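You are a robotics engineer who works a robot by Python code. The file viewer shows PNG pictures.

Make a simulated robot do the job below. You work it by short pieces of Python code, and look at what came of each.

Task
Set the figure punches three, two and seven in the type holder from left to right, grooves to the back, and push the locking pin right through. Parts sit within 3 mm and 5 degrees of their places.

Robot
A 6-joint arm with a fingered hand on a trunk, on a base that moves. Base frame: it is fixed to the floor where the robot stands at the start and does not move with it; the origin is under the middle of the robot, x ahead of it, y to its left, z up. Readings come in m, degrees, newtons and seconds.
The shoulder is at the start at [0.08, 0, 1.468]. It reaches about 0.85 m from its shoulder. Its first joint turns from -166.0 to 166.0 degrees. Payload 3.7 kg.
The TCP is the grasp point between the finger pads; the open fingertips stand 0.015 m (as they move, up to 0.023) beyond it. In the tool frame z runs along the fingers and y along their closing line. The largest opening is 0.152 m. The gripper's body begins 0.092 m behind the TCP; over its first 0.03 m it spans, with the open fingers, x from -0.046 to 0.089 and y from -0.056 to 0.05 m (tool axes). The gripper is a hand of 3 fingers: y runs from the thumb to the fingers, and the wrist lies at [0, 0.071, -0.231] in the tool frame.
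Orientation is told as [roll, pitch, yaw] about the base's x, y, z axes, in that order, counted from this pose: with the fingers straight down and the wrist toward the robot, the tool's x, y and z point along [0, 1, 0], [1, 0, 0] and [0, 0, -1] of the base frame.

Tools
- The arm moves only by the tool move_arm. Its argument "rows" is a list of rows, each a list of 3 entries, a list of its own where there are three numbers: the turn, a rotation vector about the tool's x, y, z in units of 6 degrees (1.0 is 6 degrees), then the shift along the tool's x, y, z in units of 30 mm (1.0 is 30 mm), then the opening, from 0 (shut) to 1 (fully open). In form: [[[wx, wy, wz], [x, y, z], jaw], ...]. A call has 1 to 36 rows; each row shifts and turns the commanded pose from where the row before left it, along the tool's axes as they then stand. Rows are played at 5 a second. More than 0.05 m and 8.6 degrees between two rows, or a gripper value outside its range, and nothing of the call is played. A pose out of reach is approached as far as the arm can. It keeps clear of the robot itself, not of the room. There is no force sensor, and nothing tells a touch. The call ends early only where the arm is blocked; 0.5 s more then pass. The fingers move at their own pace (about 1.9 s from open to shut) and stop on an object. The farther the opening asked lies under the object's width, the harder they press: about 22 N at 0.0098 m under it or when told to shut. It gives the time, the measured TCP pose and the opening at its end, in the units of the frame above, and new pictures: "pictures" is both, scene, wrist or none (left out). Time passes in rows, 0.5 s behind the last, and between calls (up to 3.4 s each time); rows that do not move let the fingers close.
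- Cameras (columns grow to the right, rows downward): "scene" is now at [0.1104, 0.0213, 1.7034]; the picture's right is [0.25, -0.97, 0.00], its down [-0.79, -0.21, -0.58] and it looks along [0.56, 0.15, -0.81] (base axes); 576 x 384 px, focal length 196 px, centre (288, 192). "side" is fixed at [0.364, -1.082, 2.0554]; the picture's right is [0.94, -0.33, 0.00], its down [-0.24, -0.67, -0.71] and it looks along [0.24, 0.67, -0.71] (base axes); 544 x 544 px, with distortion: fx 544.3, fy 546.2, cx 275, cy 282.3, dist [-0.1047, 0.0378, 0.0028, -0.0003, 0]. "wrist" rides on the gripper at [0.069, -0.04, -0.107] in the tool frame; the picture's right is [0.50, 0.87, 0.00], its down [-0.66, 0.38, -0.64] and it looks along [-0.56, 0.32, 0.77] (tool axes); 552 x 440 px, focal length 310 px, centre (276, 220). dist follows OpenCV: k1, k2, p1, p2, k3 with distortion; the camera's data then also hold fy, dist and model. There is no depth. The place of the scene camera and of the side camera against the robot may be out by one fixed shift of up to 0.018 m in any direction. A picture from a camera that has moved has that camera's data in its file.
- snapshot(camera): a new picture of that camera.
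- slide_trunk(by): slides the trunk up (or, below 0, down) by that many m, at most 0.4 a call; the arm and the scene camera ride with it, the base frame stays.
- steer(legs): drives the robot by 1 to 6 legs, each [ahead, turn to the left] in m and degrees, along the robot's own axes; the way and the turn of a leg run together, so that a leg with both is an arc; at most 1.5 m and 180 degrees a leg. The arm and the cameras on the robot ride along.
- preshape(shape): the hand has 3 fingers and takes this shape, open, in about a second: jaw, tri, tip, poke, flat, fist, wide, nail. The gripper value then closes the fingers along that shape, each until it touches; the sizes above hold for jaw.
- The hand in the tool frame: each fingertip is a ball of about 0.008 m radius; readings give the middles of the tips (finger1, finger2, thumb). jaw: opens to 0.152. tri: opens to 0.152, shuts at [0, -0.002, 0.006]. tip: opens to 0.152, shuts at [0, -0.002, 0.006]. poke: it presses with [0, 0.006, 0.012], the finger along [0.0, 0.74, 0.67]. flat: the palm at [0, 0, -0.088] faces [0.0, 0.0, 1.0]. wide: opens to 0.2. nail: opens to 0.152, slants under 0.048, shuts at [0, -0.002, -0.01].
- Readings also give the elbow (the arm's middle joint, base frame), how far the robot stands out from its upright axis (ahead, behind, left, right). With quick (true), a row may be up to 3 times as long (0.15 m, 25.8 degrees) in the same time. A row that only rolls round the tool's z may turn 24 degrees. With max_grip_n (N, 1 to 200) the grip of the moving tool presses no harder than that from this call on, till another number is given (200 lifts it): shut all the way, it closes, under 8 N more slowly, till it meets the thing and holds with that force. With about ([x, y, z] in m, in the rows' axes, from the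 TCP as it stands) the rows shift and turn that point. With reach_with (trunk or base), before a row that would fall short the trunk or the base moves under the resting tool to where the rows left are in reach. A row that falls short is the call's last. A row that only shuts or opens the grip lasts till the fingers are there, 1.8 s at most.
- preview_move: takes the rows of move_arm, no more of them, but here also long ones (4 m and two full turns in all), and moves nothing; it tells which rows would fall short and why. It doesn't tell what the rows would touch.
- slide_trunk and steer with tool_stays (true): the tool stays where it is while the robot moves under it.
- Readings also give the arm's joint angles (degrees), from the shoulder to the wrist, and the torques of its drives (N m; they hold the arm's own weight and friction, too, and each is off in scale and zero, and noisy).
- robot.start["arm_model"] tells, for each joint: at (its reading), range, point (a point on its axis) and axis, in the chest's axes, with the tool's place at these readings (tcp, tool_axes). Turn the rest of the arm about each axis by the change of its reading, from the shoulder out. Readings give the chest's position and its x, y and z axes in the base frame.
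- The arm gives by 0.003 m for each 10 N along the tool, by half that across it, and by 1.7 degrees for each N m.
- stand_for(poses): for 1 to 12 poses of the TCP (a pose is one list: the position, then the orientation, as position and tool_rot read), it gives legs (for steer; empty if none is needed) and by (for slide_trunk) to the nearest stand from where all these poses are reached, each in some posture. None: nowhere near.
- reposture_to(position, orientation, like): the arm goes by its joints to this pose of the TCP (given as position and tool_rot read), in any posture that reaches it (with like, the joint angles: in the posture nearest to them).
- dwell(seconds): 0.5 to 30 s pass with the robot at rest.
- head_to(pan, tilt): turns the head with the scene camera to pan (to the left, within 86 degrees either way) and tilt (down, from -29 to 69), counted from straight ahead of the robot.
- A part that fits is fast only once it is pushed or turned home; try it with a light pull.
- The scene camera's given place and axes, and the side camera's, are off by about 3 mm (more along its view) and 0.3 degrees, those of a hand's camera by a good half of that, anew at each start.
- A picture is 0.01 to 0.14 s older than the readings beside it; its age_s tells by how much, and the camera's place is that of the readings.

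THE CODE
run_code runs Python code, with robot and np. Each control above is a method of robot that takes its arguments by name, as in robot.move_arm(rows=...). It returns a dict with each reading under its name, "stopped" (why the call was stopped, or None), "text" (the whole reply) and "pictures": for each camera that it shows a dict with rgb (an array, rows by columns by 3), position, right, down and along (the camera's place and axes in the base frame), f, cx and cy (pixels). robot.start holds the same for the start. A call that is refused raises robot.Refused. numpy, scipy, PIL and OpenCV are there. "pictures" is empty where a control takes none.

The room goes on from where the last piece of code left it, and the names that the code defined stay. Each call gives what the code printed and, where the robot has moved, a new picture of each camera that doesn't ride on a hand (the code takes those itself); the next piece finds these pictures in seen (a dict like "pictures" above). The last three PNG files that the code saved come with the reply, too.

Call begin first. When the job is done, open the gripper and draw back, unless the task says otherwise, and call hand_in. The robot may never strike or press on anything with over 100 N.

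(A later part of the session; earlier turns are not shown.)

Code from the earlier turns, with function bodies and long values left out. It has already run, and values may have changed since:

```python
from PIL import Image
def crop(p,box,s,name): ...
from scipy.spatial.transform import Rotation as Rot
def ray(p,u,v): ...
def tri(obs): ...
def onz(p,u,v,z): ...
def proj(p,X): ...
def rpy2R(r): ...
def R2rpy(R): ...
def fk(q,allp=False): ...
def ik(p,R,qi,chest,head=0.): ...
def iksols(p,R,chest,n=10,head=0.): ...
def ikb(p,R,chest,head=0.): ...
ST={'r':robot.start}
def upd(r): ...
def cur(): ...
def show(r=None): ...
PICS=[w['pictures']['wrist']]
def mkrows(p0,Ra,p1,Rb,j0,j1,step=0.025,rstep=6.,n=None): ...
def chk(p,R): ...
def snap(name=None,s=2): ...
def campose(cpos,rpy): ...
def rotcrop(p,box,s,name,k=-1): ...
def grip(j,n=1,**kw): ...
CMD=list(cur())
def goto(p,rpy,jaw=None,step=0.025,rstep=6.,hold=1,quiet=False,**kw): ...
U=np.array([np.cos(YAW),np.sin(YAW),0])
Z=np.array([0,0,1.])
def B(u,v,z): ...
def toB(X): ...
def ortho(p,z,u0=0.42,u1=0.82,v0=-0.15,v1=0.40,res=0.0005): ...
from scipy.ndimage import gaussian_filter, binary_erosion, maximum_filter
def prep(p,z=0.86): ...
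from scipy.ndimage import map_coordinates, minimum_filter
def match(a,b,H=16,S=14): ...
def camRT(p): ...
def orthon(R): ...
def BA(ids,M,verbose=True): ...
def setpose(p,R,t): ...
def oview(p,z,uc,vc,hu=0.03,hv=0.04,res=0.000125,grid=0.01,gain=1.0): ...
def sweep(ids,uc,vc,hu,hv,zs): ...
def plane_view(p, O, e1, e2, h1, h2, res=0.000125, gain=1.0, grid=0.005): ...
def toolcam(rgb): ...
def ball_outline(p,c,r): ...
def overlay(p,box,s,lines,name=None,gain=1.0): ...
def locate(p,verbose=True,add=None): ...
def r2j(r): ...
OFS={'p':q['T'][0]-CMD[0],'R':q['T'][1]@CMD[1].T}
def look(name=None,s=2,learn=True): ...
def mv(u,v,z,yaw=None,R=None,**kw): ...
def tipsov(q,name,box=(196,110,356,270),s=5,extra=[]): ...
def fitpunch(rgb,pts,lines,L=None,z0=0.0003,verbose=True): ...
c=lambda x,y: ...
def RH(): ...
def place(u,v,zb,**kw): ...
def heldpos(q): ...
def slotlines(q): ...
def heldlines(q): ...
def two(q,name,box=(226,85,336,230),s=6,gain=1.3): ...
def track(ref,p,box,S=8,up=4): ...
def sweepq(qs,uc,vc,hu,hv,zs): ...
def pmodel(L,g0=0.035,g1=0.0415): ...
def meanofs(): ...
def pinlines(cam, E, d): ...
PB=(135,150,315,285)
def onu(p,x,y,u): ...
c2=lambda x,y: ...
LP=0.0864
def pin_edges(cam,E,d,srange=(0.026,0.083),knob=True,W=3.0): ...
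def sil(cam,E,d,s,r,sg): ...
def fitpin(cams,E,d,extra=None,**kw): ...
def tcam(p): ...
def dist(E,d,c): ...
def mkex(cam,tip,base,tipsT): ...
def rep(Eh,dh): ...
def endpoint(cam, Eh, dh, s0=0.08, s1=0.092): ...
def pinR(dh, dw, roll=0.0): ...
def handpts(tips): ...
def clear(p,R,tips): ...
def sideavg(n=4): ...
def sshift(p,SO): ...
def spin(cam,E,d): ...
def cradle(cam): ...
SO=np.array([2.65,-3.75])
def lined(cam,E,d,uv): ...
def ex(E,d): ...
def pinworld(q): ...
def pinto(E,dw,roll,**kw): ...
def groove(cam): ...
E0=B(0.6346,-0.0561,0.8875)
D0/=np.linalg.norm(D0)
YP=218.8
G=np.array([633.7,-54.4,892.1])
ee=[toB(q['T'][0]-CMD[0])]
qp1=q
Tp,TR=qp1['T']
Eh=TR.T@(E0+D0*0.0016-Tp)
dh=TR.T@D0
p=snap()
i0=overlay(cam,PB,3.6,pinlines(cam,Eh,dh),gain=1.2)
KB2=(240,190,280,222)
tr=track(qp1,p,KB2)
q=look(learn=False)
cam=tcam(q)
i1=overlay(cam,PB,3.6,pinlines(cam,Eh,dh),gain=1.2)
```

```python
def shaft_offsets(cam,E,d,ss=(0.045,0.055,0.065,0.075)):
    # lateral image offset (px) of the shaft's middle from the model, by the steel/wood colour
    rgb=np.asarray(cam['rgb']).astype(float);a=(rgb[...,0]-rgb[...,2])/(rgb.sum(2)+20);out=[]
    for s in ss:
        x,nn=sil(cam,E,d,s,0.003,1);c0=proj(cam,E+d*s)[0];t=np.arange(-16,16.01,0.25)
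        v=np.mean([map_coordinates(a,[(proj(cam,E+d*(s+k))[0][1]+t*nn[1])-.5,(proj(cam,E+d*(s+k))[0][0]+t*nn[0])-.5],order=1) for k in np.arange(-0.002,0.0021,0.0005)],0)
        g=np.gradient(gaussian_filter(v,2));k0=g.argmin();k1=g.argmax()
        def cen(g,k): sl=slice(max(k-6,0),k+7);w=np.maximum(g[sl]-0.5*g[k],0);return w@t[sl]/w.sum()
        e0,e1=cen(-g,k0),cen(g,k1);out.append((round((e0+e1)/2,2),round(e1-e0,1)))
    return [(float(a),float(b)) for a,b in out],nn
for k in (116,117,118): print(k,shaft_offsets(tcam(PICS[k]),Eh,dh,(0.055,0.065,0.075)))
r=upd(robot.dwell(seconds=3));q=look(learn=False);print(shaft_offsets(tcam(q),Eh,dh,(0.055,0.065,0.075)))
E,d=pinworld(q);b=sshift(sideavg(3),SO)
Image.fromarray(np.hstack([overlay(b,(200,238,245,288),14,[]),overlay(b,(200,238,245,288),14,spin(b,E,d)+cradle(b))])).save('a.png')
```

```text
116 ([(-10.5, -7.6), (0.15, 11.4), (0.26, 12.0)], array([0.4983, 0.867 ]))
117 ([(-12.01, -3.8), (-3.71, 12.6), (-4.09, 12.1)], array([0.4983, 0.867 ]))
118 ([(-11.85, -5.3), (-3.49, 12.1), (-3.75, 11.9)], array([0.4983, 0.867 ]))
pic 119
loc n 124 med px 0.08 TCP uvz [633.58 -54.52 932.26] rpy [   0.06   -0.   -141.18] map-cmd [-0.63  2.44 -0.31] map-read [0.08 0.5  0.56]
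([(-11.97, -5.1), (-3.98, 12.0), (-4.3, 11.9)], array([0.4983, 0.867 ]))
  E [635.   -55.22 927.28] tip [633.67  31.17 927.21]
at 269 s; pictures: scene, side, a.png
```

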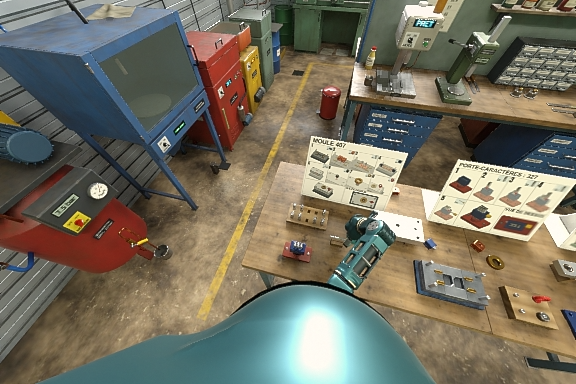

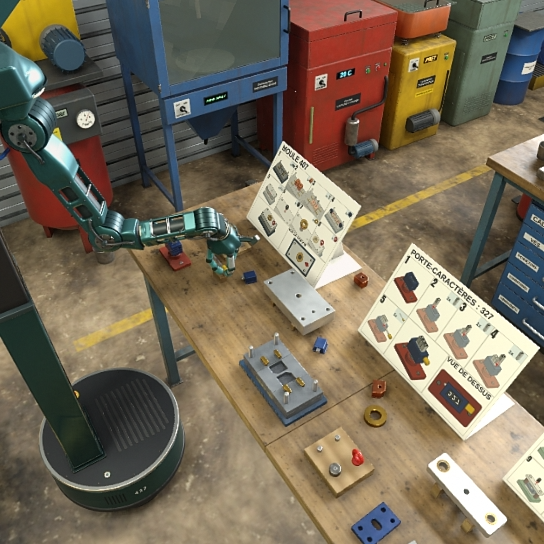

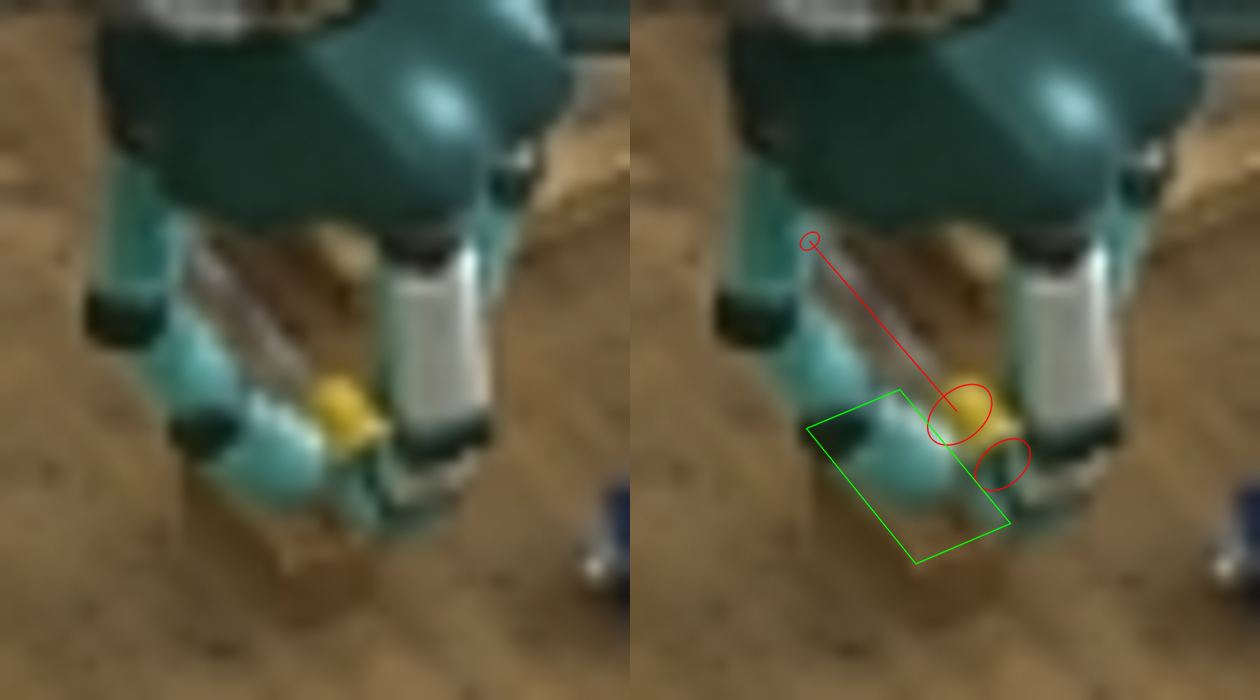

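```python
def shaft_off(cam,E,d,ss=(0.060,0.066,0.072,0.078)):
    rgb=np.asarray(cam['rgb']).astype(float);a=(rgb.max(2)-rgb.min(2))/(rgb.sum(2)+30);out=[]
    for s in ss:
        x,nn=sil(cam,E,d,s,0.003,1);nn=nn*np.sign(nn[1]);t=np.arange(-14,14.01,0.25)
        v=np.mean([map_coordinates(a,[(proj(cam,E+d*(s+k))[0][1]+t*nn[1])-.5,(proj(cam,E+d*(s+k))[0][0]+t*nn[0])-.5],order=1) for k in np.arange(-0.002,0.0021,0.0005)],0)
        g=np.gradient(gaussian_filter(v,2));k0=g.argmin();k1=g.argmax()
        def cen(g,k): sl=slice(max(k-6,0),k+7);w=np.maximum(g[sl]-0.5*g[k],0);return w@t[sl]/w.sum()
        e0,e1=cen(-g,k0),cen(g,k1);out.append((round(float(e0+e1)/2,2),round(float(e1-e0),1)))
    return out
print([shaft_off(tcam(PICS[k]),Eh,dh) for k in (116,119)])
DH=np.array([np.cos(np.radians(103.55)),np.sin(np.radians(103.55)),0])
def tipto(u,v,z,roll=0,**kw): return pinto(B(u/1e3,v/1e3,z/1e3)-DH*LP,DH,roll,**kw)
OFS['p']=B(-0.0005,0.0015,-0.0003);OFS['R']=Rot.from_euler('z',0.2,degrees=True).as_matrix()
tipto(600,70,955,step=0.012,hold=0)
tipto(562,110,952,step=0.010,hold=2);q=look();pinworld(q);print(shaft_off(tcam(q),Eh,dh))
tipto(562,126,949,step=0.004,hold=2);q=look('b.png',learn=False);E,d=pinworld(q);print(shaft_off(tcam(q),Eh,dh))
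overlay(q,PB,5,pinlines(q,E,d),'a.png',gain=1.2);
```

```text
[[(-0.05, 11.8), (0.17, 11.3), (0.35, 11.8), (0.29, 12.0)], [(-3.69, 12.1), (-4.01, 12.2), (-4.16, 11.9), (0.43, 21.5)]]
t 271.0 p [0.5875, 0.1206, 0.9592] open 0.0134 q [26.2, 6.1, 0.0, 104.2, 30.3, -83.5, 132.4] err mm [-1.3  3.4 -1.1] deg [-0.07 -0.06  0.01] 
t 273.1 p [0.5421, 0.1481, 0.9557] open 0.0134 q [22.5, -2.4, 0.0, 113.4, 28.6, -82.4, 135.7] err mm [-0.7  0.4 -1.6] deg [-0.07 -0.06  0.01] 
pic 120
loc n 367 med px 0.07 TCP uvz [561.13  23.36 955.92] rpy [   0.2     0.03 -141.68] map-cmd [-0.94  0.55 -1.36] map-read [-0.35  0.02  0.22]
  E [562.55  22.64 950.95] tip [561.97 109.04 950.71]
[(-2.52, 18.3), (-4.46, 14.7), (-4.76, 14.8), (-4.86, 14.5)]
t 275.0 p [0.5389, 0.1651, 0.9559] open 0.0134 q [19.6, -3.0, 0.0, 113.8, 27.7, -81.4, 138.0] err mm [-0.5  0.8  0.6] deg [0.19 0.1  0.14] 
pic 121
loc n 363 med px 0.07 TCP uvz [562.56  40.16 955.23] rpy [  -0.29    0.05 -141.16] map-cmd [ 0.05  0.41 -0.11] map-read [ 0.4  -0.46 -0.67]
  E [563.96  39.49 950.24] tip [562.61 125.88 950.68]
[(-3.97, 15.8), (-4.49, 14.7), (-4.68, 14.1), (-5.06, 13.8)]
at 275 s; pictures: scene, side, b.png, a.png
```

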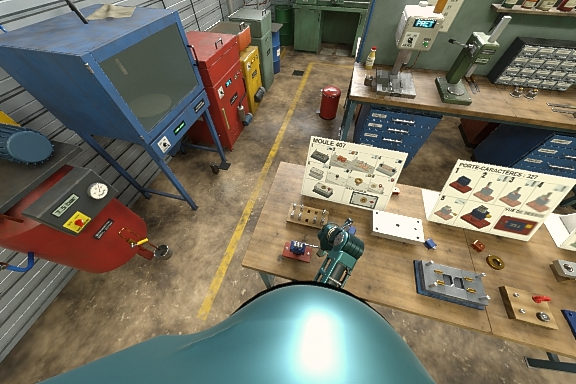

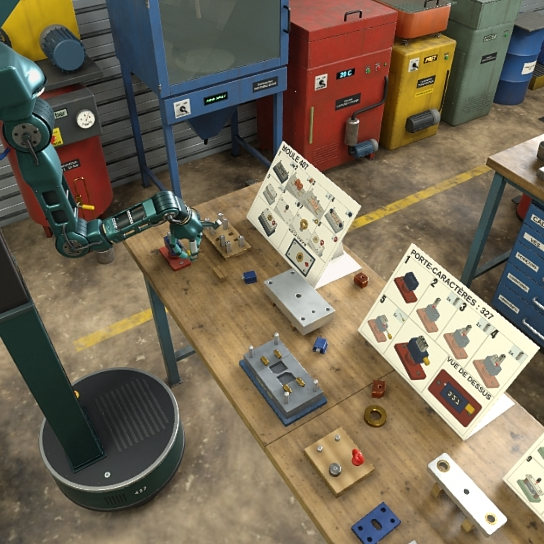

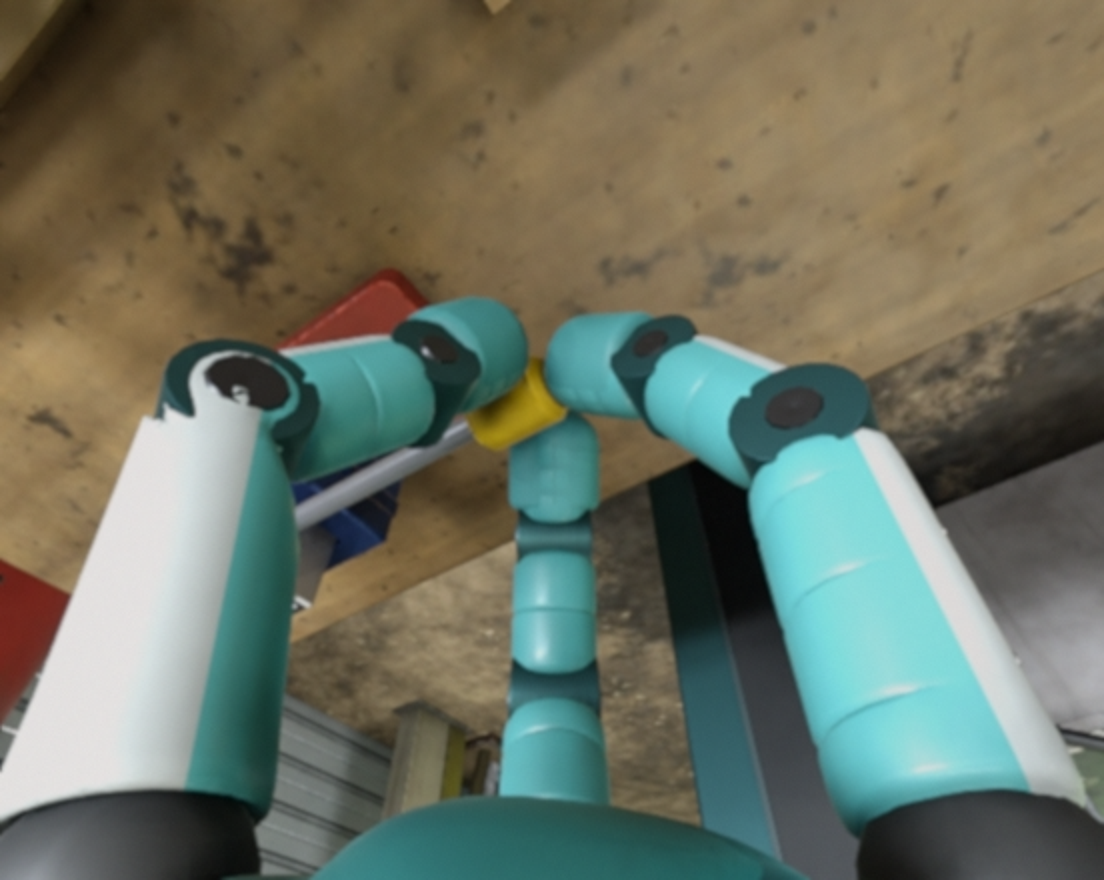

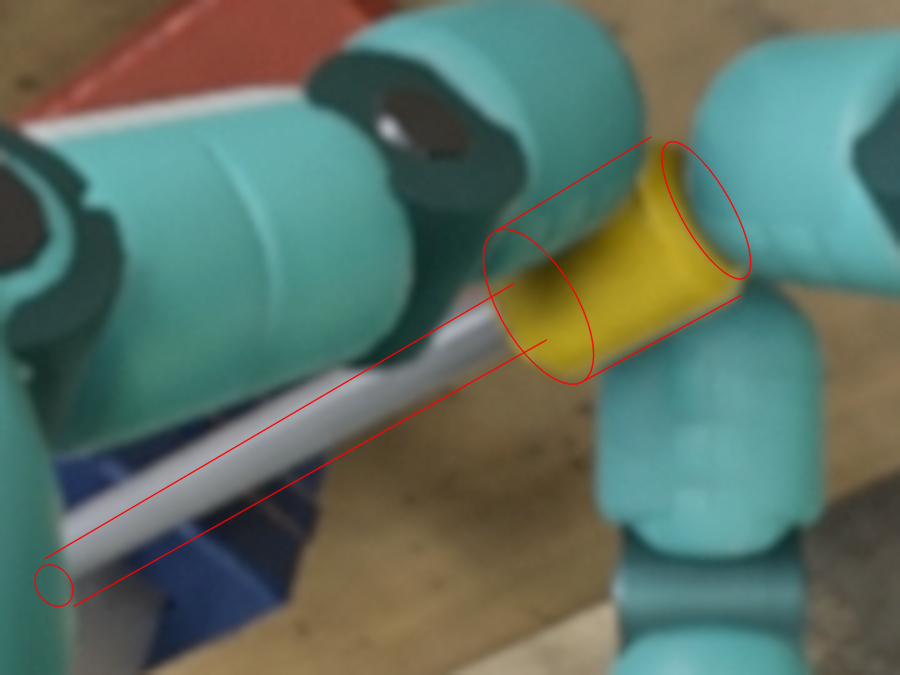

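```python
OFS['p']=B(-0.0003,0.0005,-0.0005);OFS['R']=Rot.from_euler('z',0.2,degrees=True).as_matrix()
SS=(0.066,0.072,0.078);base=np.mean([o[0] for o in shaft_off(tcam(q),Eh,dh,SS)]);ims=[];TT=[]
for zz in np.arange(946.5,937,-1.3):
    if not TT: tipto(562,126,zz,step=0.0015,hold=2,quiet=True)
    else: goto(CMD[0]-[0,0,0.0013],CMD[1],hold=2,quiet=True)
    q=look(learn=False);E,d=pinworld(q);o=shaft_off(tcam(q),Eh,dh,SS);m=np.mean([x_[0] for x_ in o]);print('  off',o,round(m-base,2));TT.append((toB(E+d*LP)[2],m))
    ims.append(overlay(q,(140,215,215,285),4,[],gain=1.4))
    if m-base>1.3: break
Image.fromarray(np.hstack(ims[-4:])).save('a.png')
```

```text
pic 122
loc n 351 med px 0.07 TCP uvz [562.59  39.97 951.74] rpy [   0.23   -0.   -141.68] map-cmd [ 0.73  0.16 -0.23] map-read [ 0.45 -0.15 -0.66]
  E [564.01  39.24 946.77] tip [563.43 125.64 946.47]
  off [(-4.38, 15.3), (-5.1, 14.3), (-5.05, 13.8)] -0.1
pic 123
loc n 350 med px 0.07 TCP uvz [562.65  40.44 950.12] rpy [   0.23   -0.04 -141.67] map-cmd [ 0.78  0.63 -0.56] map-read [0.02 0.43 0.12]
  E [564.06  39.71 945.14] tip [563.47 126.11 944.82]
  off [(-4.51, 15.6), (-5.04, 14.4), (-5.1, 13.8)] -0.14
pic 124
loc n 354 med px 0.07 TCP uvz [562.57  40.39 948.39] rpy [   0.21   -0.02 -141.68] map-cmd [ 0.7   0.59 -0.99] map-read [-0.93 -0.23 -0.41]
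  E [563.98  39.67 943.42] tip [563.4  126.07 943.12]
  off [(-4.43, 15.6), (-4.8, 14.6), (-5.04, 13.6)] -0.01
pic 125
loc n 334 med px 0.07 TCP uvz [561.63  40.11 947.28] rpy [   0.2    -0.02 -141.69] map-cmd [-0.24  0.3  -0.8 ] map-read [ 0.1  -0.04  0.38]
  E [563.05  39.38 942.31] tip [562.48 125.78 942.03]
  off [(-3.57, 15.8), (-3.88, 14.8), (-4.3, 14.0)] 0.83
pic 126
loc n 337 med px 0.07 TCP uvz [561.58  40.1  946.22] rpy [   0.21   -0.   -141.69] map-cmd [-0.29  0.29 -0.56] map-read [ 0.59 -0.38  0.42]
  E [563.    39.38 941.24] tip [562.43 125.77 940.97]
  off [(-2.47, 15.8), (-2.96, 15.0), (-3.48, 14.0)] 1.77
at 281 s; pictures: scene, side, a.png
```

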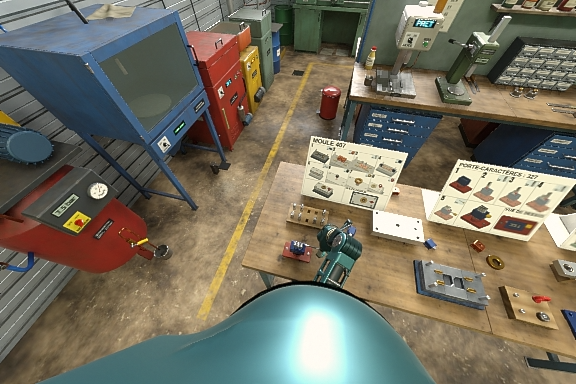

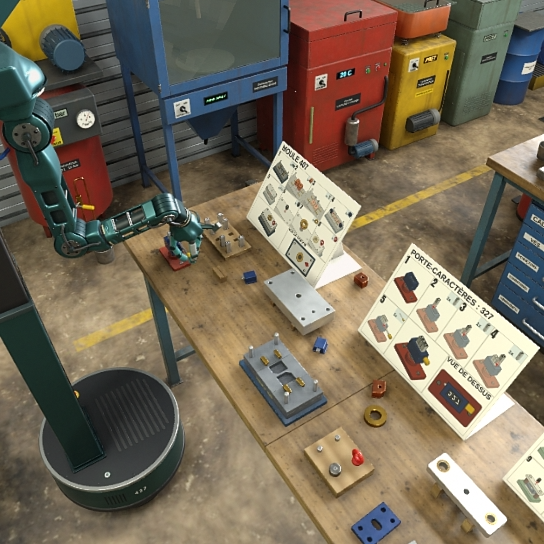

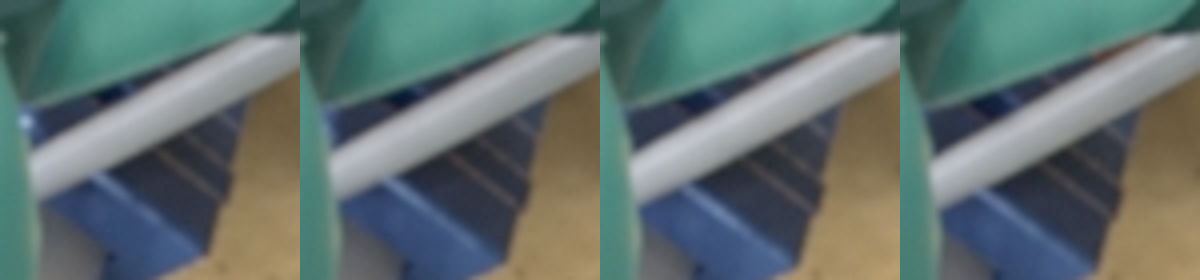

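```python
Eh0,dh0=Eh.copy(),dh.copy()
def repose(q,sel=None):
    cam=tcam(q);o=shaft_off(cam,Eh0,dh0,SS);m=np.mean([x_[0] for x_ in o]);print('  off',o,round(m,2))
    droop=3.05-(m+4.75)/0.89
    Pv=Eh0+dh0*0.010;lat=np.cross(dh0,[0,0,1.]);lat*=np.sign(-lat[1])
    def mk(y): d=dh0*0.0764+np.array([0,0,droop/1e3])+lat*y;d/=np.linalg.norm(d);return Pv-d*0.010,d
    def off(y):
        E,d=mk(y);r=[]
        for s in SS:
            x,nn=sil(cam,Eh0,dh0,s,0.003,1);nn=nn*np.sign(nn[1]);r.append((proj(cam,E+d*s)[0]-proj(cam,Eh0+dh0*s)[0])@nn)
        return np.mean(r)
    y=((m-0.15)-off(0))/(off(0.001)-off(0))*0.001;print('  droop',round(droop,2),'back',round(y*1e3,2));return mk(y)
goto(CMD[0]+[0,0,0.005],CMD[1],step=0.002,hold=2);q=look(learn=False);Eh,dh=repose(q);rep(Eh,dh)
tipto(561.3,112,946,step=0.005,hold=0)
tipto(561.3,113,924,step=0.005,hold=2);q=look(learn=False);Eh,dh=repose(q);E,d=pinworld(q)
def holelines(q):
    C=B(0.5613,0.1197,0.924);return [(proj(q,np.array([C+U*a*0.0035+Z*b*0.0033 for a,b in [(1,1),(1,-1),(-1,-1),(-1,1),(1,1)]])),(0,255,0))]
def pv(q,E,d,name='a.png',box=(120,200,230,300),s=6): Image.fromarray(np.hstack([overlay(q,box,s,[],gain=1.5),overlay(q,box,s,pinlines(q,E,d)+holelines(q),gain=1.5)])).save(name)
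pv(q,E,d)
```

```text
t 282.4 p [0.5379, 0.1652, 0.9512] open 0.0134 q [19.2, -3.5, 0.0, 113.6, 27.0, -80.2, 138.1] err mm [-0.9  1.  -0.6] deg [-0.15 -0.12  0.01] 
pic 127
loc n 341 med px 0.07 TCP uvz [561.52  40.09 951.74] rpy [   0.24   -0.01 -141.68] map-cmd [-0.35  0.28 -0.04] map-read [ 0.31 -0.85  0.54]
  off [(-4.38, 15.1), (-5.18, 14.3), (-5.21, 13.9)] -4.92
  droop 3.24 back 1.95
tool E [ 1.12 -0.74  4.55] elev -2.42 theta -153.5 tip [-76.13 -39.25   8.21]
t 283.5 p [0.5401, 0.1509, 0.9513] open 0.0134 q [24.1, -1.8, 0.0, 111.4, 32.1, -83.3, 133.9] err mm [-1.4  0.6  0.2] deg [ 0.05  0.15 -0.02] 
t 285.4 p [0.5426, 0.1519, 0.9286] open 0.0134 q [23.9, -2.4, 0.0, 107.1, 32.3, -79.0, 131.5] err mm [ 1.3  0.7 -0.5] deg [ 0.05  0.15 -0.12] 
pic 128
loc n 291 med px 0.07 TCP uvz [561.94  27.21 929.22] rpy [  -2.24    1.   -140.35] map-cmd [0.53 0.63 0.15] map-read [-0.88  0.28  0.62]
  off [(-4.92, 14.7), (-5.13, 14.7), (-5.41, 14.1)] -5.15
  droop 3.5 back 1.98
  E [563.1   26.73 924.68] tip [562.72 113.13 924.42]
at 285 s; pictures: scene, side, a.png
```

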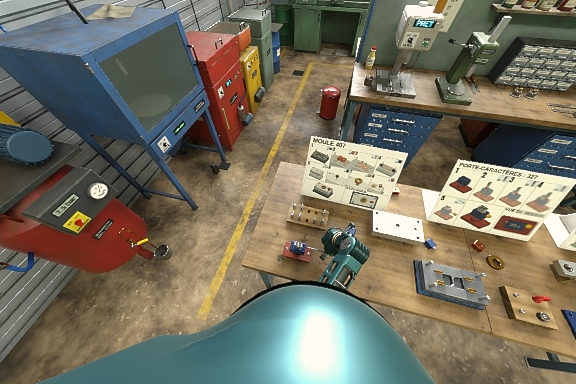

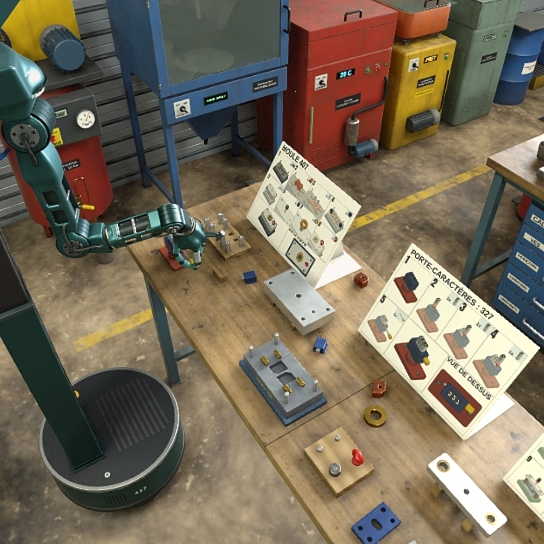

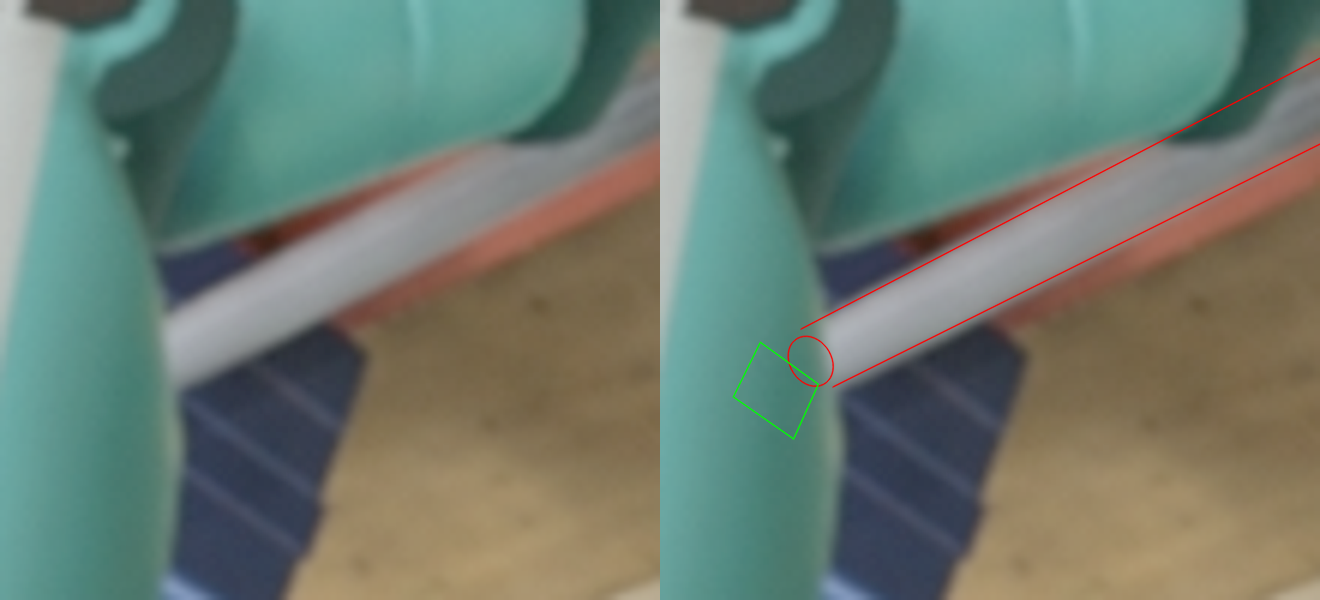

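```python
def tipnow(q): Tp,TR=q['T'];return toB(Tp+TR@(Eh+dh*LP))*1e3
HOLE=np.array([561.3,119.7,924.0])
tgt=np.array([561.3,118.0,924.0])
for it in range(4):
    dl=tgt-tipnow(q)
    if abs(dl[0])<0.35 and abs(dl[2])<0.35 and abs(dl[1])<1.0: break
    goto(CMD[0]+B(*(dl*np.array([0.8,1,0.8])/1e3)),CMD[1],step=0.0015,hold=2,quiet=True)
    q=look(learn=False);Eh,dh=repose(q);E,d=pinworld(q)
pv(q,E,d);qin0=q;print(ST['r']['joint torques'])
```

```text
pic 129
loc n 281 med px 0.08 TCP uvz [560.57  32.44 928.64] rpy [  -2.24    0.98 -140.35] map-cmd [ 0.29  0.99 -0.11] map-read [0.02 1.09 0.64]
  off [(-4.64, 15.0), (-4.98, 14.8), (-5.63, 13.6)] -5.08
  droop 3.42 back 1.97
  E [561.72  31.96 924.08] tip [561.33 118.36 923.9 ]
[1.25, 7.33, 0.75, 10.9, 0.21, 0.71, 0.23]
at 287 s; pictures: scene, side, a.png
```

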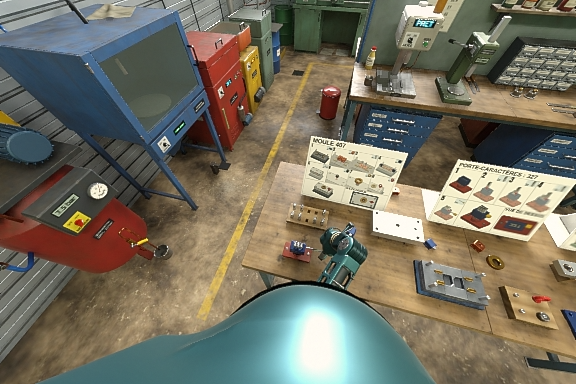

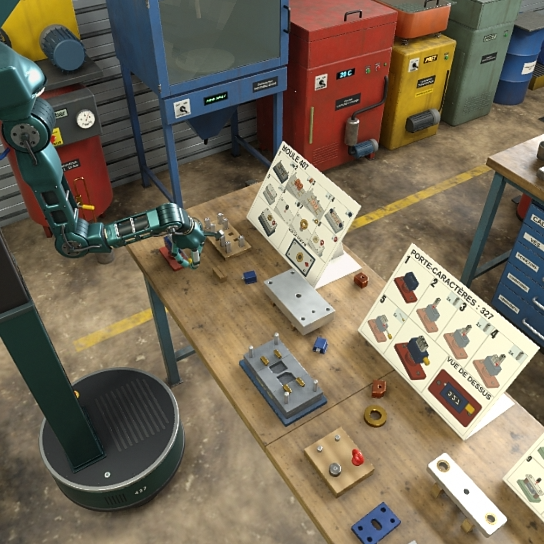

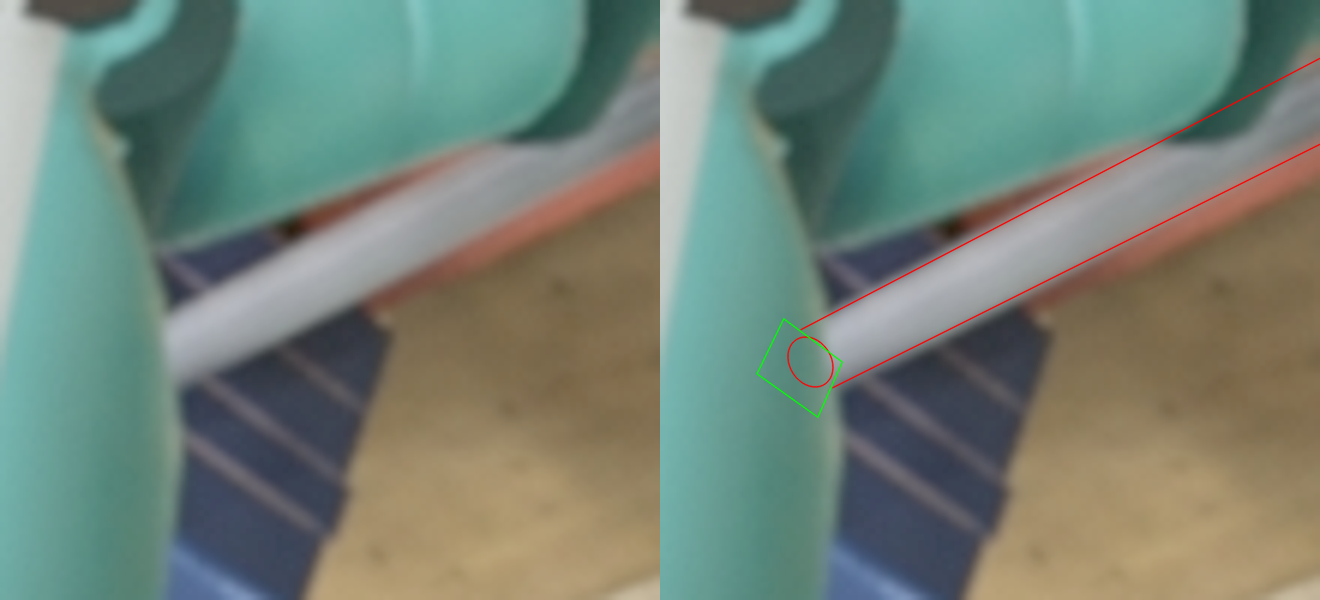

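```python
def adv(mm,du=0,dz=0,step=0.001):
    goto(CMD[0]+DH*mm/1e3+B(du/1e3,0,dz/1e3),CMD[1],step=step,hold=2,quiet=True)
    q=look(learn=False);t=tipnow(q);k=track(qin0,q,(250,188,282,222))
    print('  tip',np.round(t,2),'knob px',k,'off',shaft_off(tcam(q),Eh0,dh0,(0.06,0.066)),'tq',ST['r']['joint torques'],ST['r']['stopped']);return q,t,k
for i in range(3):
    q,t,k=adv(2.0)
    if k[0]>1.6: break
E,d=pinworld(q);pv(q,E,d)
```

```text
pic 130
loc n 305 med px 0.08 TCP uvz [560.11  34.31 928.35] rpy [  -2.24    0.99 -140.35] map-cmd [-0.14  0.87 -0.39] map-read [ 0.21 -0.47  0.95]
  tip [560.86 120.24 923.63] knob px (np.float64(0.0), np.float64(0.0), 1.0) off [(-4.34, 14.3), (-4.78, 14.8)] tq [1.02, 7.44, 0.7, 11.08, 0.21, 0.71, 0.15] None
pic 131
loc n 328 med px 0.08 TCP uvz [559.61  36.34 929.05] rpy [  -2.23    1.   -140.36] map-cmd [-0.62  0.9   0.3 ] map-read [-0.72  0.12 -0.55]
  tip [560.39 122.27 924.32] knob px (np.float64(0.0), np.float64(0.0), 1.0) off [(-4.73, 14.3), (-5.82, 14.3)] tq [1.1, 7.38, 1.18, 11.57, 0.14, 0.66, 0.21] None
pic 132
loc n 314 med px 0.08 TCP uvz [560.25  37.56 928.8 ] rpy [  -2.25    0.98 -140.35] map-cmd [0.04 0.11 0.06] map-read [ 0.44 -0.42 -0.2 ]
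  tip [561.01 123.48 924.09] knob px (np.float64(-0.25), np.float64(-0.25), 1.0) off [(-4.34, 15.0), (-4.76, 15.3)] tq [0.59, 7.31, 0.61, 10.33, 0.14, 0.68, 0.24] None
  E [561.4   37.08 924.24] tip [561.01 123.48 924.09]
at 292 s; pictures: scene, side, a.png
```

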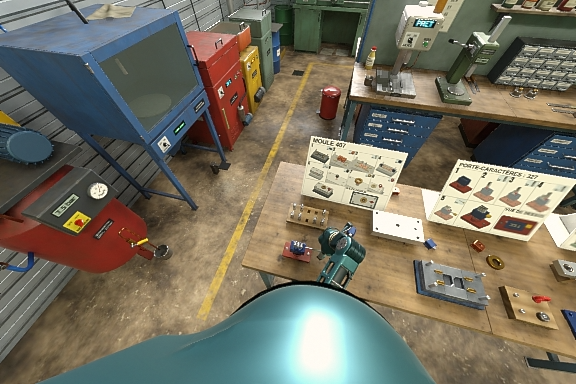

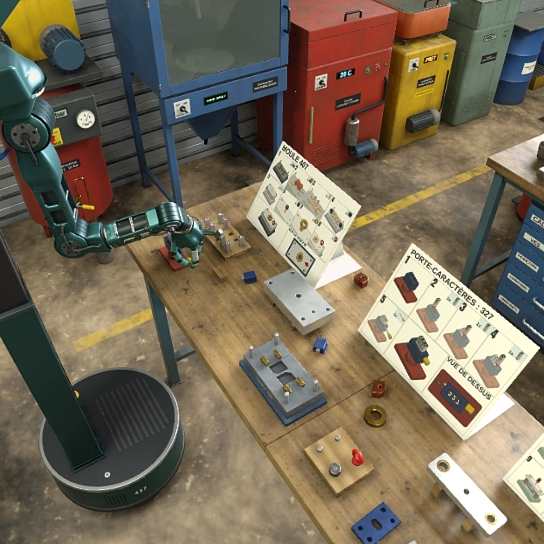

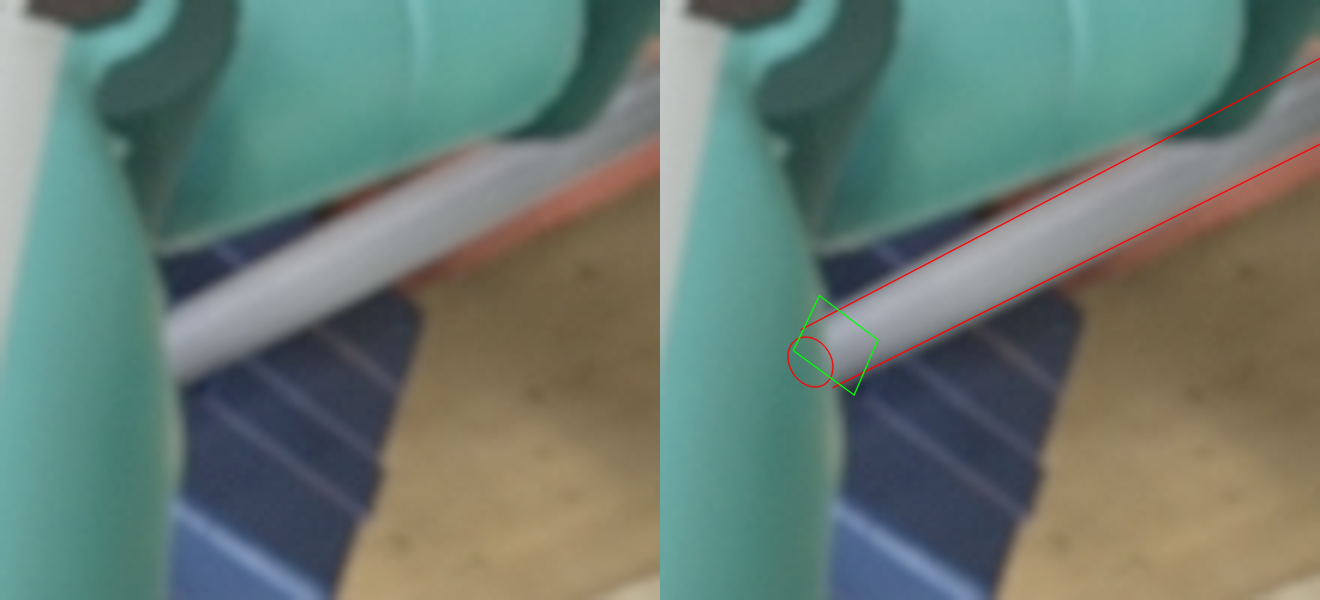

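```python
def axis_err(q):
    Tp,TR=q['T'];e=toB(Tp+TR@(Eh+dh*0.01))*1e3
    return np.array([561.3+(119.7-e[1])*np.tan(np.radians(0.65))-e[0],924.0-e[2]])
def advance_to(vend,stp=4.0):
    global q
    while True:
        t0=tipnow(q);rem=vend-t0[1]
        if rem<1.0: break
        ae=axis_err(q)*0.5
        q,t,k=adv(min(stp,rem),ae[0],ae[1],step=0.0014)
        if k[0]>1.6 or t[1]-t0[1]<min(stp,rem)-2.2 or ST['r']['stopped']: print('BLOCK?');break
advance_to(147)
E,d=pinworld(q);pv(q,E,d,box=(130,170,300,310),s=3.8)
```

```text
pic 133
loc n 306 med px 0.07 TCP uvz [560.57  41.79 928.44] rpy [  -2.25    0.97 -140.34] map-cmd [ 0.03  0.34 -0.19] map-read [-1.01  0.11  0.44]
  tip [561.32 127.71 923.72] knob px (np.float64(-0.25), np.float64(-0.25), 1.0) off [(-4.69, 14.9), (-4.99, 14.5)] tq [1.62, 7.25, 1.25, 10.96, 0.08, 0.6, 0.3] None
pic 134
loc n 310 med px 0.08 TCP uvz [560.43  46.41 929.14] rpy [  -2.25    0.98 -140.35] map-cmd [-0.27  0.97  0.44] map-read [ 0.2  -1.01 -0.26]
  tip [561.19 132.34 924.42] knob px (np.float64(-0.25), np.float64(-0.25), 0.99) off [(-5.08, 14.8), (-5.81, 13.7)] tq [1.33, 7.27, 0.7, 11.05, 0.07, 0.67, 0.2] None
pic 135
loc n 292 med px 0.08 TCP uvz [561.01  50.19 928.85] rpy [  -2.24    0.99 -140.34] map-cmd [0.12 0.75 0.43] map-read [-0.23  0.13 -0.05]
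  tip [561.76 136.12 924.11] knob px (np.float64(-0.25), np.float64(-0.25), 0.99) off [(-4.46, 14.5), (-4.8, 13.5)] tq [1.33, 7.19, 0.67, 10.87, 0.24, 0.7, 0.17] None
pic 136
loc n 314 med px 0.08 TCP uvz [560.72  54.78 928.39] rpy [  -2.25    0.99 -140.34] map-cmd [-0.05  1.33  0.11] map-read [-0.03 -0.33  0.19]
  tip [561.47 140.7  923.67] knob px (np.float64(-0.25), np.float64(0.0), 1.0) off [(-4.86, 13.9), (-4.77, 13.5)] tq [1.46, 7.28, 0.95, 11.14, 0.09, 0.69, 0.27] None
pic 137
loc n 317 med px 0.08 TCP uvz [560.46  59.12 929.12] rpy [  -2.26    0.97 -140.34] map-cmd [-0.32  1.67  0.74] map-read [ 0.55 -0.38  0.82]
  tip [561.21 145.04 924.4 ] knob px (np.float64(-0.25), np.float64(0.0), 1.0) off [(-5.2, 13.8), (-10.18, 6.5)] tq [1.01, 7.07, 1.02, 11.04, 0.23, 0.72, 0.22] None
pic 138
loc n 305 med px 0.08 TCP uvz [560.16  60.08 927.98] rpy [  -2.23    1.   -140.35] map-cmd [-0.75  0.68 -0.12] map-read [0.83 1.78 1.18]
  tip [560.92 146.   923.25] knob px (np.float64(-0.25), np.float64(0.0), 1.0) off [(-4.74, 13.9), (0.9, -14.5)] tq [1.46, 6.53, 0.41, 11.23, 0.16, 0.63, 0.33] None
  E [561.32  59.6  923.42] tip [560.92 146.   923.25]
at 300 s; pictures: scene, side, a.png
```

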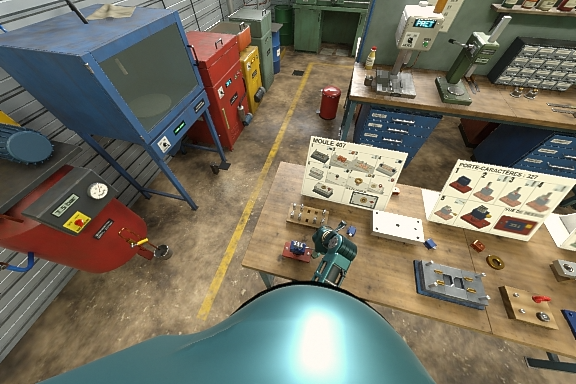

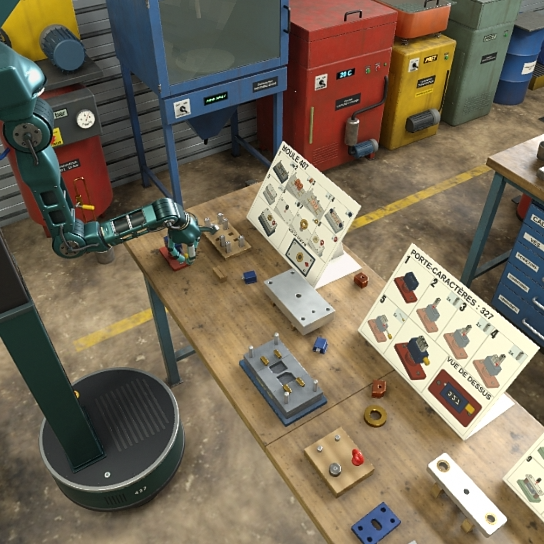

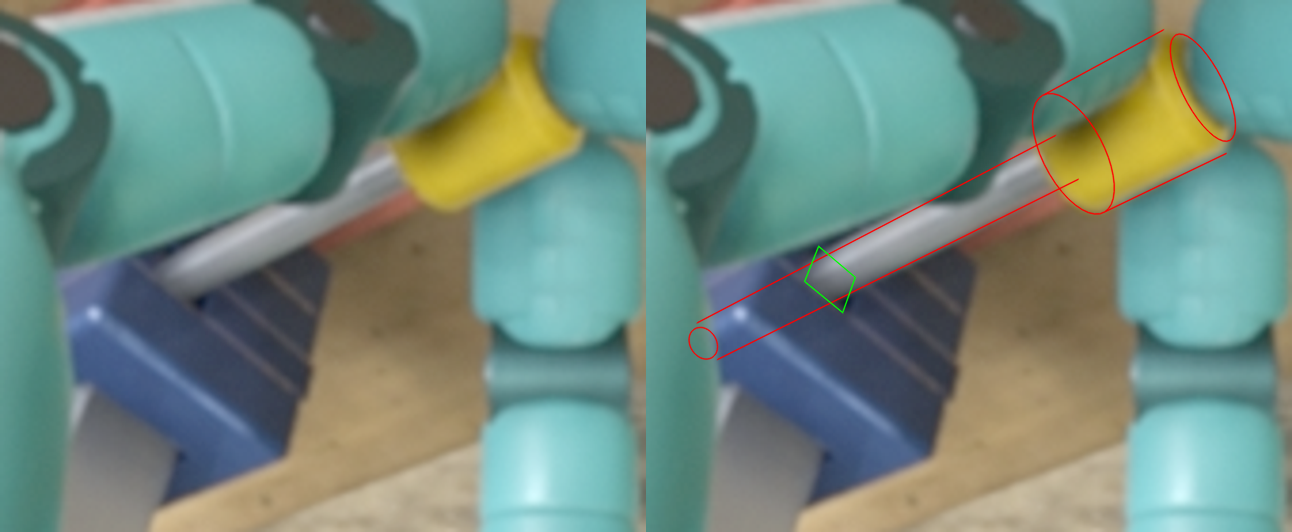

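```python
tipsT=np.array(ST['r']['fingertips']);Tp,TR=q['T'];t0=tipnow(q)
lim=None
for vt in range(164,187,2):
    c_=clear(Tp+DH*(vt-t0[1])/1e3,TR,tipsT);print(vt,c_.get('holder'),c_.get('punches'),chk(Tp+DH*(vt-t0[1])/1e3,TR))
    if min(c_.get('holder',(99,))[0],c_.get('punches',(99,))[0])>=3: lim=vt
print(lim)
advance_to(min(lim,173))
E,d=pinworld(q);pv(q,E,d,box=(130,170,300,310),s=3.8)
```

```text
164 (13.9, 'f150_1') (27.2, 'f150_2') (array([ 14.,  -5.,   0., 110.,  28., -74., 140.]), np.float64(0.0))
166 (12.0, 'f150_1') (25.8, 'f150_2') (array([ 13.,  -6.,   0., 110.,  27., -74., 141.]), np.float64(0.0))
168 (10.2, 'f150_1') (24.3, 'f150_1') (array([ 13.,  -6.,   0., 110.,  27., -74., 141.]), np.float64(0.0))
170 (8.2, 'f150_0') (22.6, 'f150_1') (array([ 12.,  -6.,   0., 110.,  27., -73., 141.]), np.float64(0.0))
172 (6.3, 'f150_1') (20.8, 'f150_1') (array([ 12.,  -6.,   0., 110.,  27., -73., 142.]), np.float64(0.0))
174 (4.3, 'f150_0') (19.1, 'f150_0') (array([ 11.,  -6.,   0., 110.,  27., -73., 142.]), np.float64(0.0))
176 (2.4, 'f150_1') (17.3, 'f150_0') (array([ 11.,  -6.,   0., 111.,  26., -73., 143.]), np.float64(0.0))
178 (0.5, 'f150_1') (15.6, 'f150_0') (array([ 11.,  -6.,   0., 111.,  26., -73., 143.]), np.float64(0.0))
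180 (-1.4, 'f150_0') (13.9, 'f150_0') (array([ 10.,  -6.,   0., 111.,  26., -72., 143.]), np.float64(0.0))
182 (-3.1, 'f150_1') (12.3, 'f150_1') (array([ 10.,  -6.,   0., 111.,  26., -72., 144.]), np.float64(0.0))
184 (-4.7, 'f150_1') (10.7, 'f150_1') (array([  9.,  -6.,   0., 111.,  25., -72., 144.]), np.float64(0.0))
186 (-6.2, 'f150_0') (9.0, 'f150_0') (array([  9.,  -6.,   0., 111.,  25., -72., 145.]), np.float64(0.0))
174
pic 139
loc n 296 med px 0.07 TCP uvz [561.31  64.17 928.71] rpy [  -2.23    0.99 -140.31] map-cmd [0.14 0.76 0.31] map-read [0.15 0.13 0.11]
  tip [562.02 150.09 923.97] knob px (np.float64(-0.25), np.float64(0.25), 0.99) off [(-6.37, 3.5), (-8.98, -5.1)] tq [1.63, 7.57, 0.74, 11.4, 0.24, 0.78, 0.28] None
pic 140
loc n 288 med px 0.08 TCP uvz [560.31  68.04 928.43] rpy [  -2.24    0.99 -140.35] map-cmd [-0.51  0.64  0.09] map-read [-0.06 -0.18  0.23]
  tip [561.07 153.96 923.7 ] knob px (np.float64(-0.25), np.float64(0.0), 1.0) off [(-11.81, -3.3), (-7.73, 3.0)] tq [1.88, 6.79, 0.55, 11.38, 0.14, 0.68, 0.35] None
pic 141
loc n 284 med px 0.08 TCP uvz [560.65  71.81 928.1 ] rpy [  -2.26    0.99 -140.34] map-cmd [-0.3   0.41 -0.31] map-read [0.22 1.55 0.4 ]
  tip [561.39 157.74 923.4 ] knob px (np.float64(-0.25), np.float64(0.0), 0.99) off [(-10.18, -5.4), (3.81, -18.6)] tq [0.98, 7.27, 1.06, 10.57, 0.17, 0.7, 0.28] None
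pic 142
loc n 288 med px 0.08 TCP uvz [560.46  76.16 927.85] rpy [  -2.24    1.01 -140.33] map-cmd [-0.43  0.76 -0.79] map-read [0.37 0.18 0.35]
  tip [561.2  162.08 923.14] knob px (np.float64(-0.25), np.float64(0.0), 0.99) off [(-6.2, 2.9), (1.67, -14.3)] tq [1.71, 6.72, 0.7, 10.39, 0.18, 0.74, 0.25] None
pic 143
loc n 299 med px 0.09 TCP uvz [560.26  79.96 928.76] rpy [  -2.24    0.97 -140.34] map-cmd [-0.65  0.56 -0.25] map-read [ 0.1  -0.31  0.66]
  tip [561.   165.88 924.02] knob px (np.float64(-0.25), np.float64(0.0), 0.99) off [(0.6, -14.0), (-2.06, -17.9)] tq [1.33, 7.21, 0.43, 11.16, 0.19, 0.68, 0.18] None
pic 144
loc n 293 med px 0.09 TCP uvz [560.64  83.7  928.31] rpy [  -2.21    1.   -140.31] map-cmd [-0.36  0.3  -0.61] map-read [-0.77 -0.69  0.91]
  tip [561.35 169.63 923.56] knob px (np.float64(-0.25), np.float64(0.0), 0.99) off [(1.99, -13.7), (-0.71, -17.7)] tq [1.24, 6.58, 0.91, 11.22, 0.11, 0.69, 0.37] None
pic 145
loc n 288 med px 0.08 TCP uvz [560.47  86.9  928.86] rpy [  -2.24    0.99 -140.31] map-cmd [-0.42  0.13 -0.19] map-read [-0.93 -0.58  0.56]
  tip [561.18 172.82 924.13] knob px (np.float64(-0.25), np.float64(0.0), 0.99) off [(0.79, -14.0), (-1.5, -17.5)] tq [1.26, 6.27, 0.7, 11.08, 0.15, 0.75, 0.24] None
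  E [561.63  86.43 924.31] tip [561.18 172.82 924.13]
at 311 s; pictures: scene, side, a.png
```

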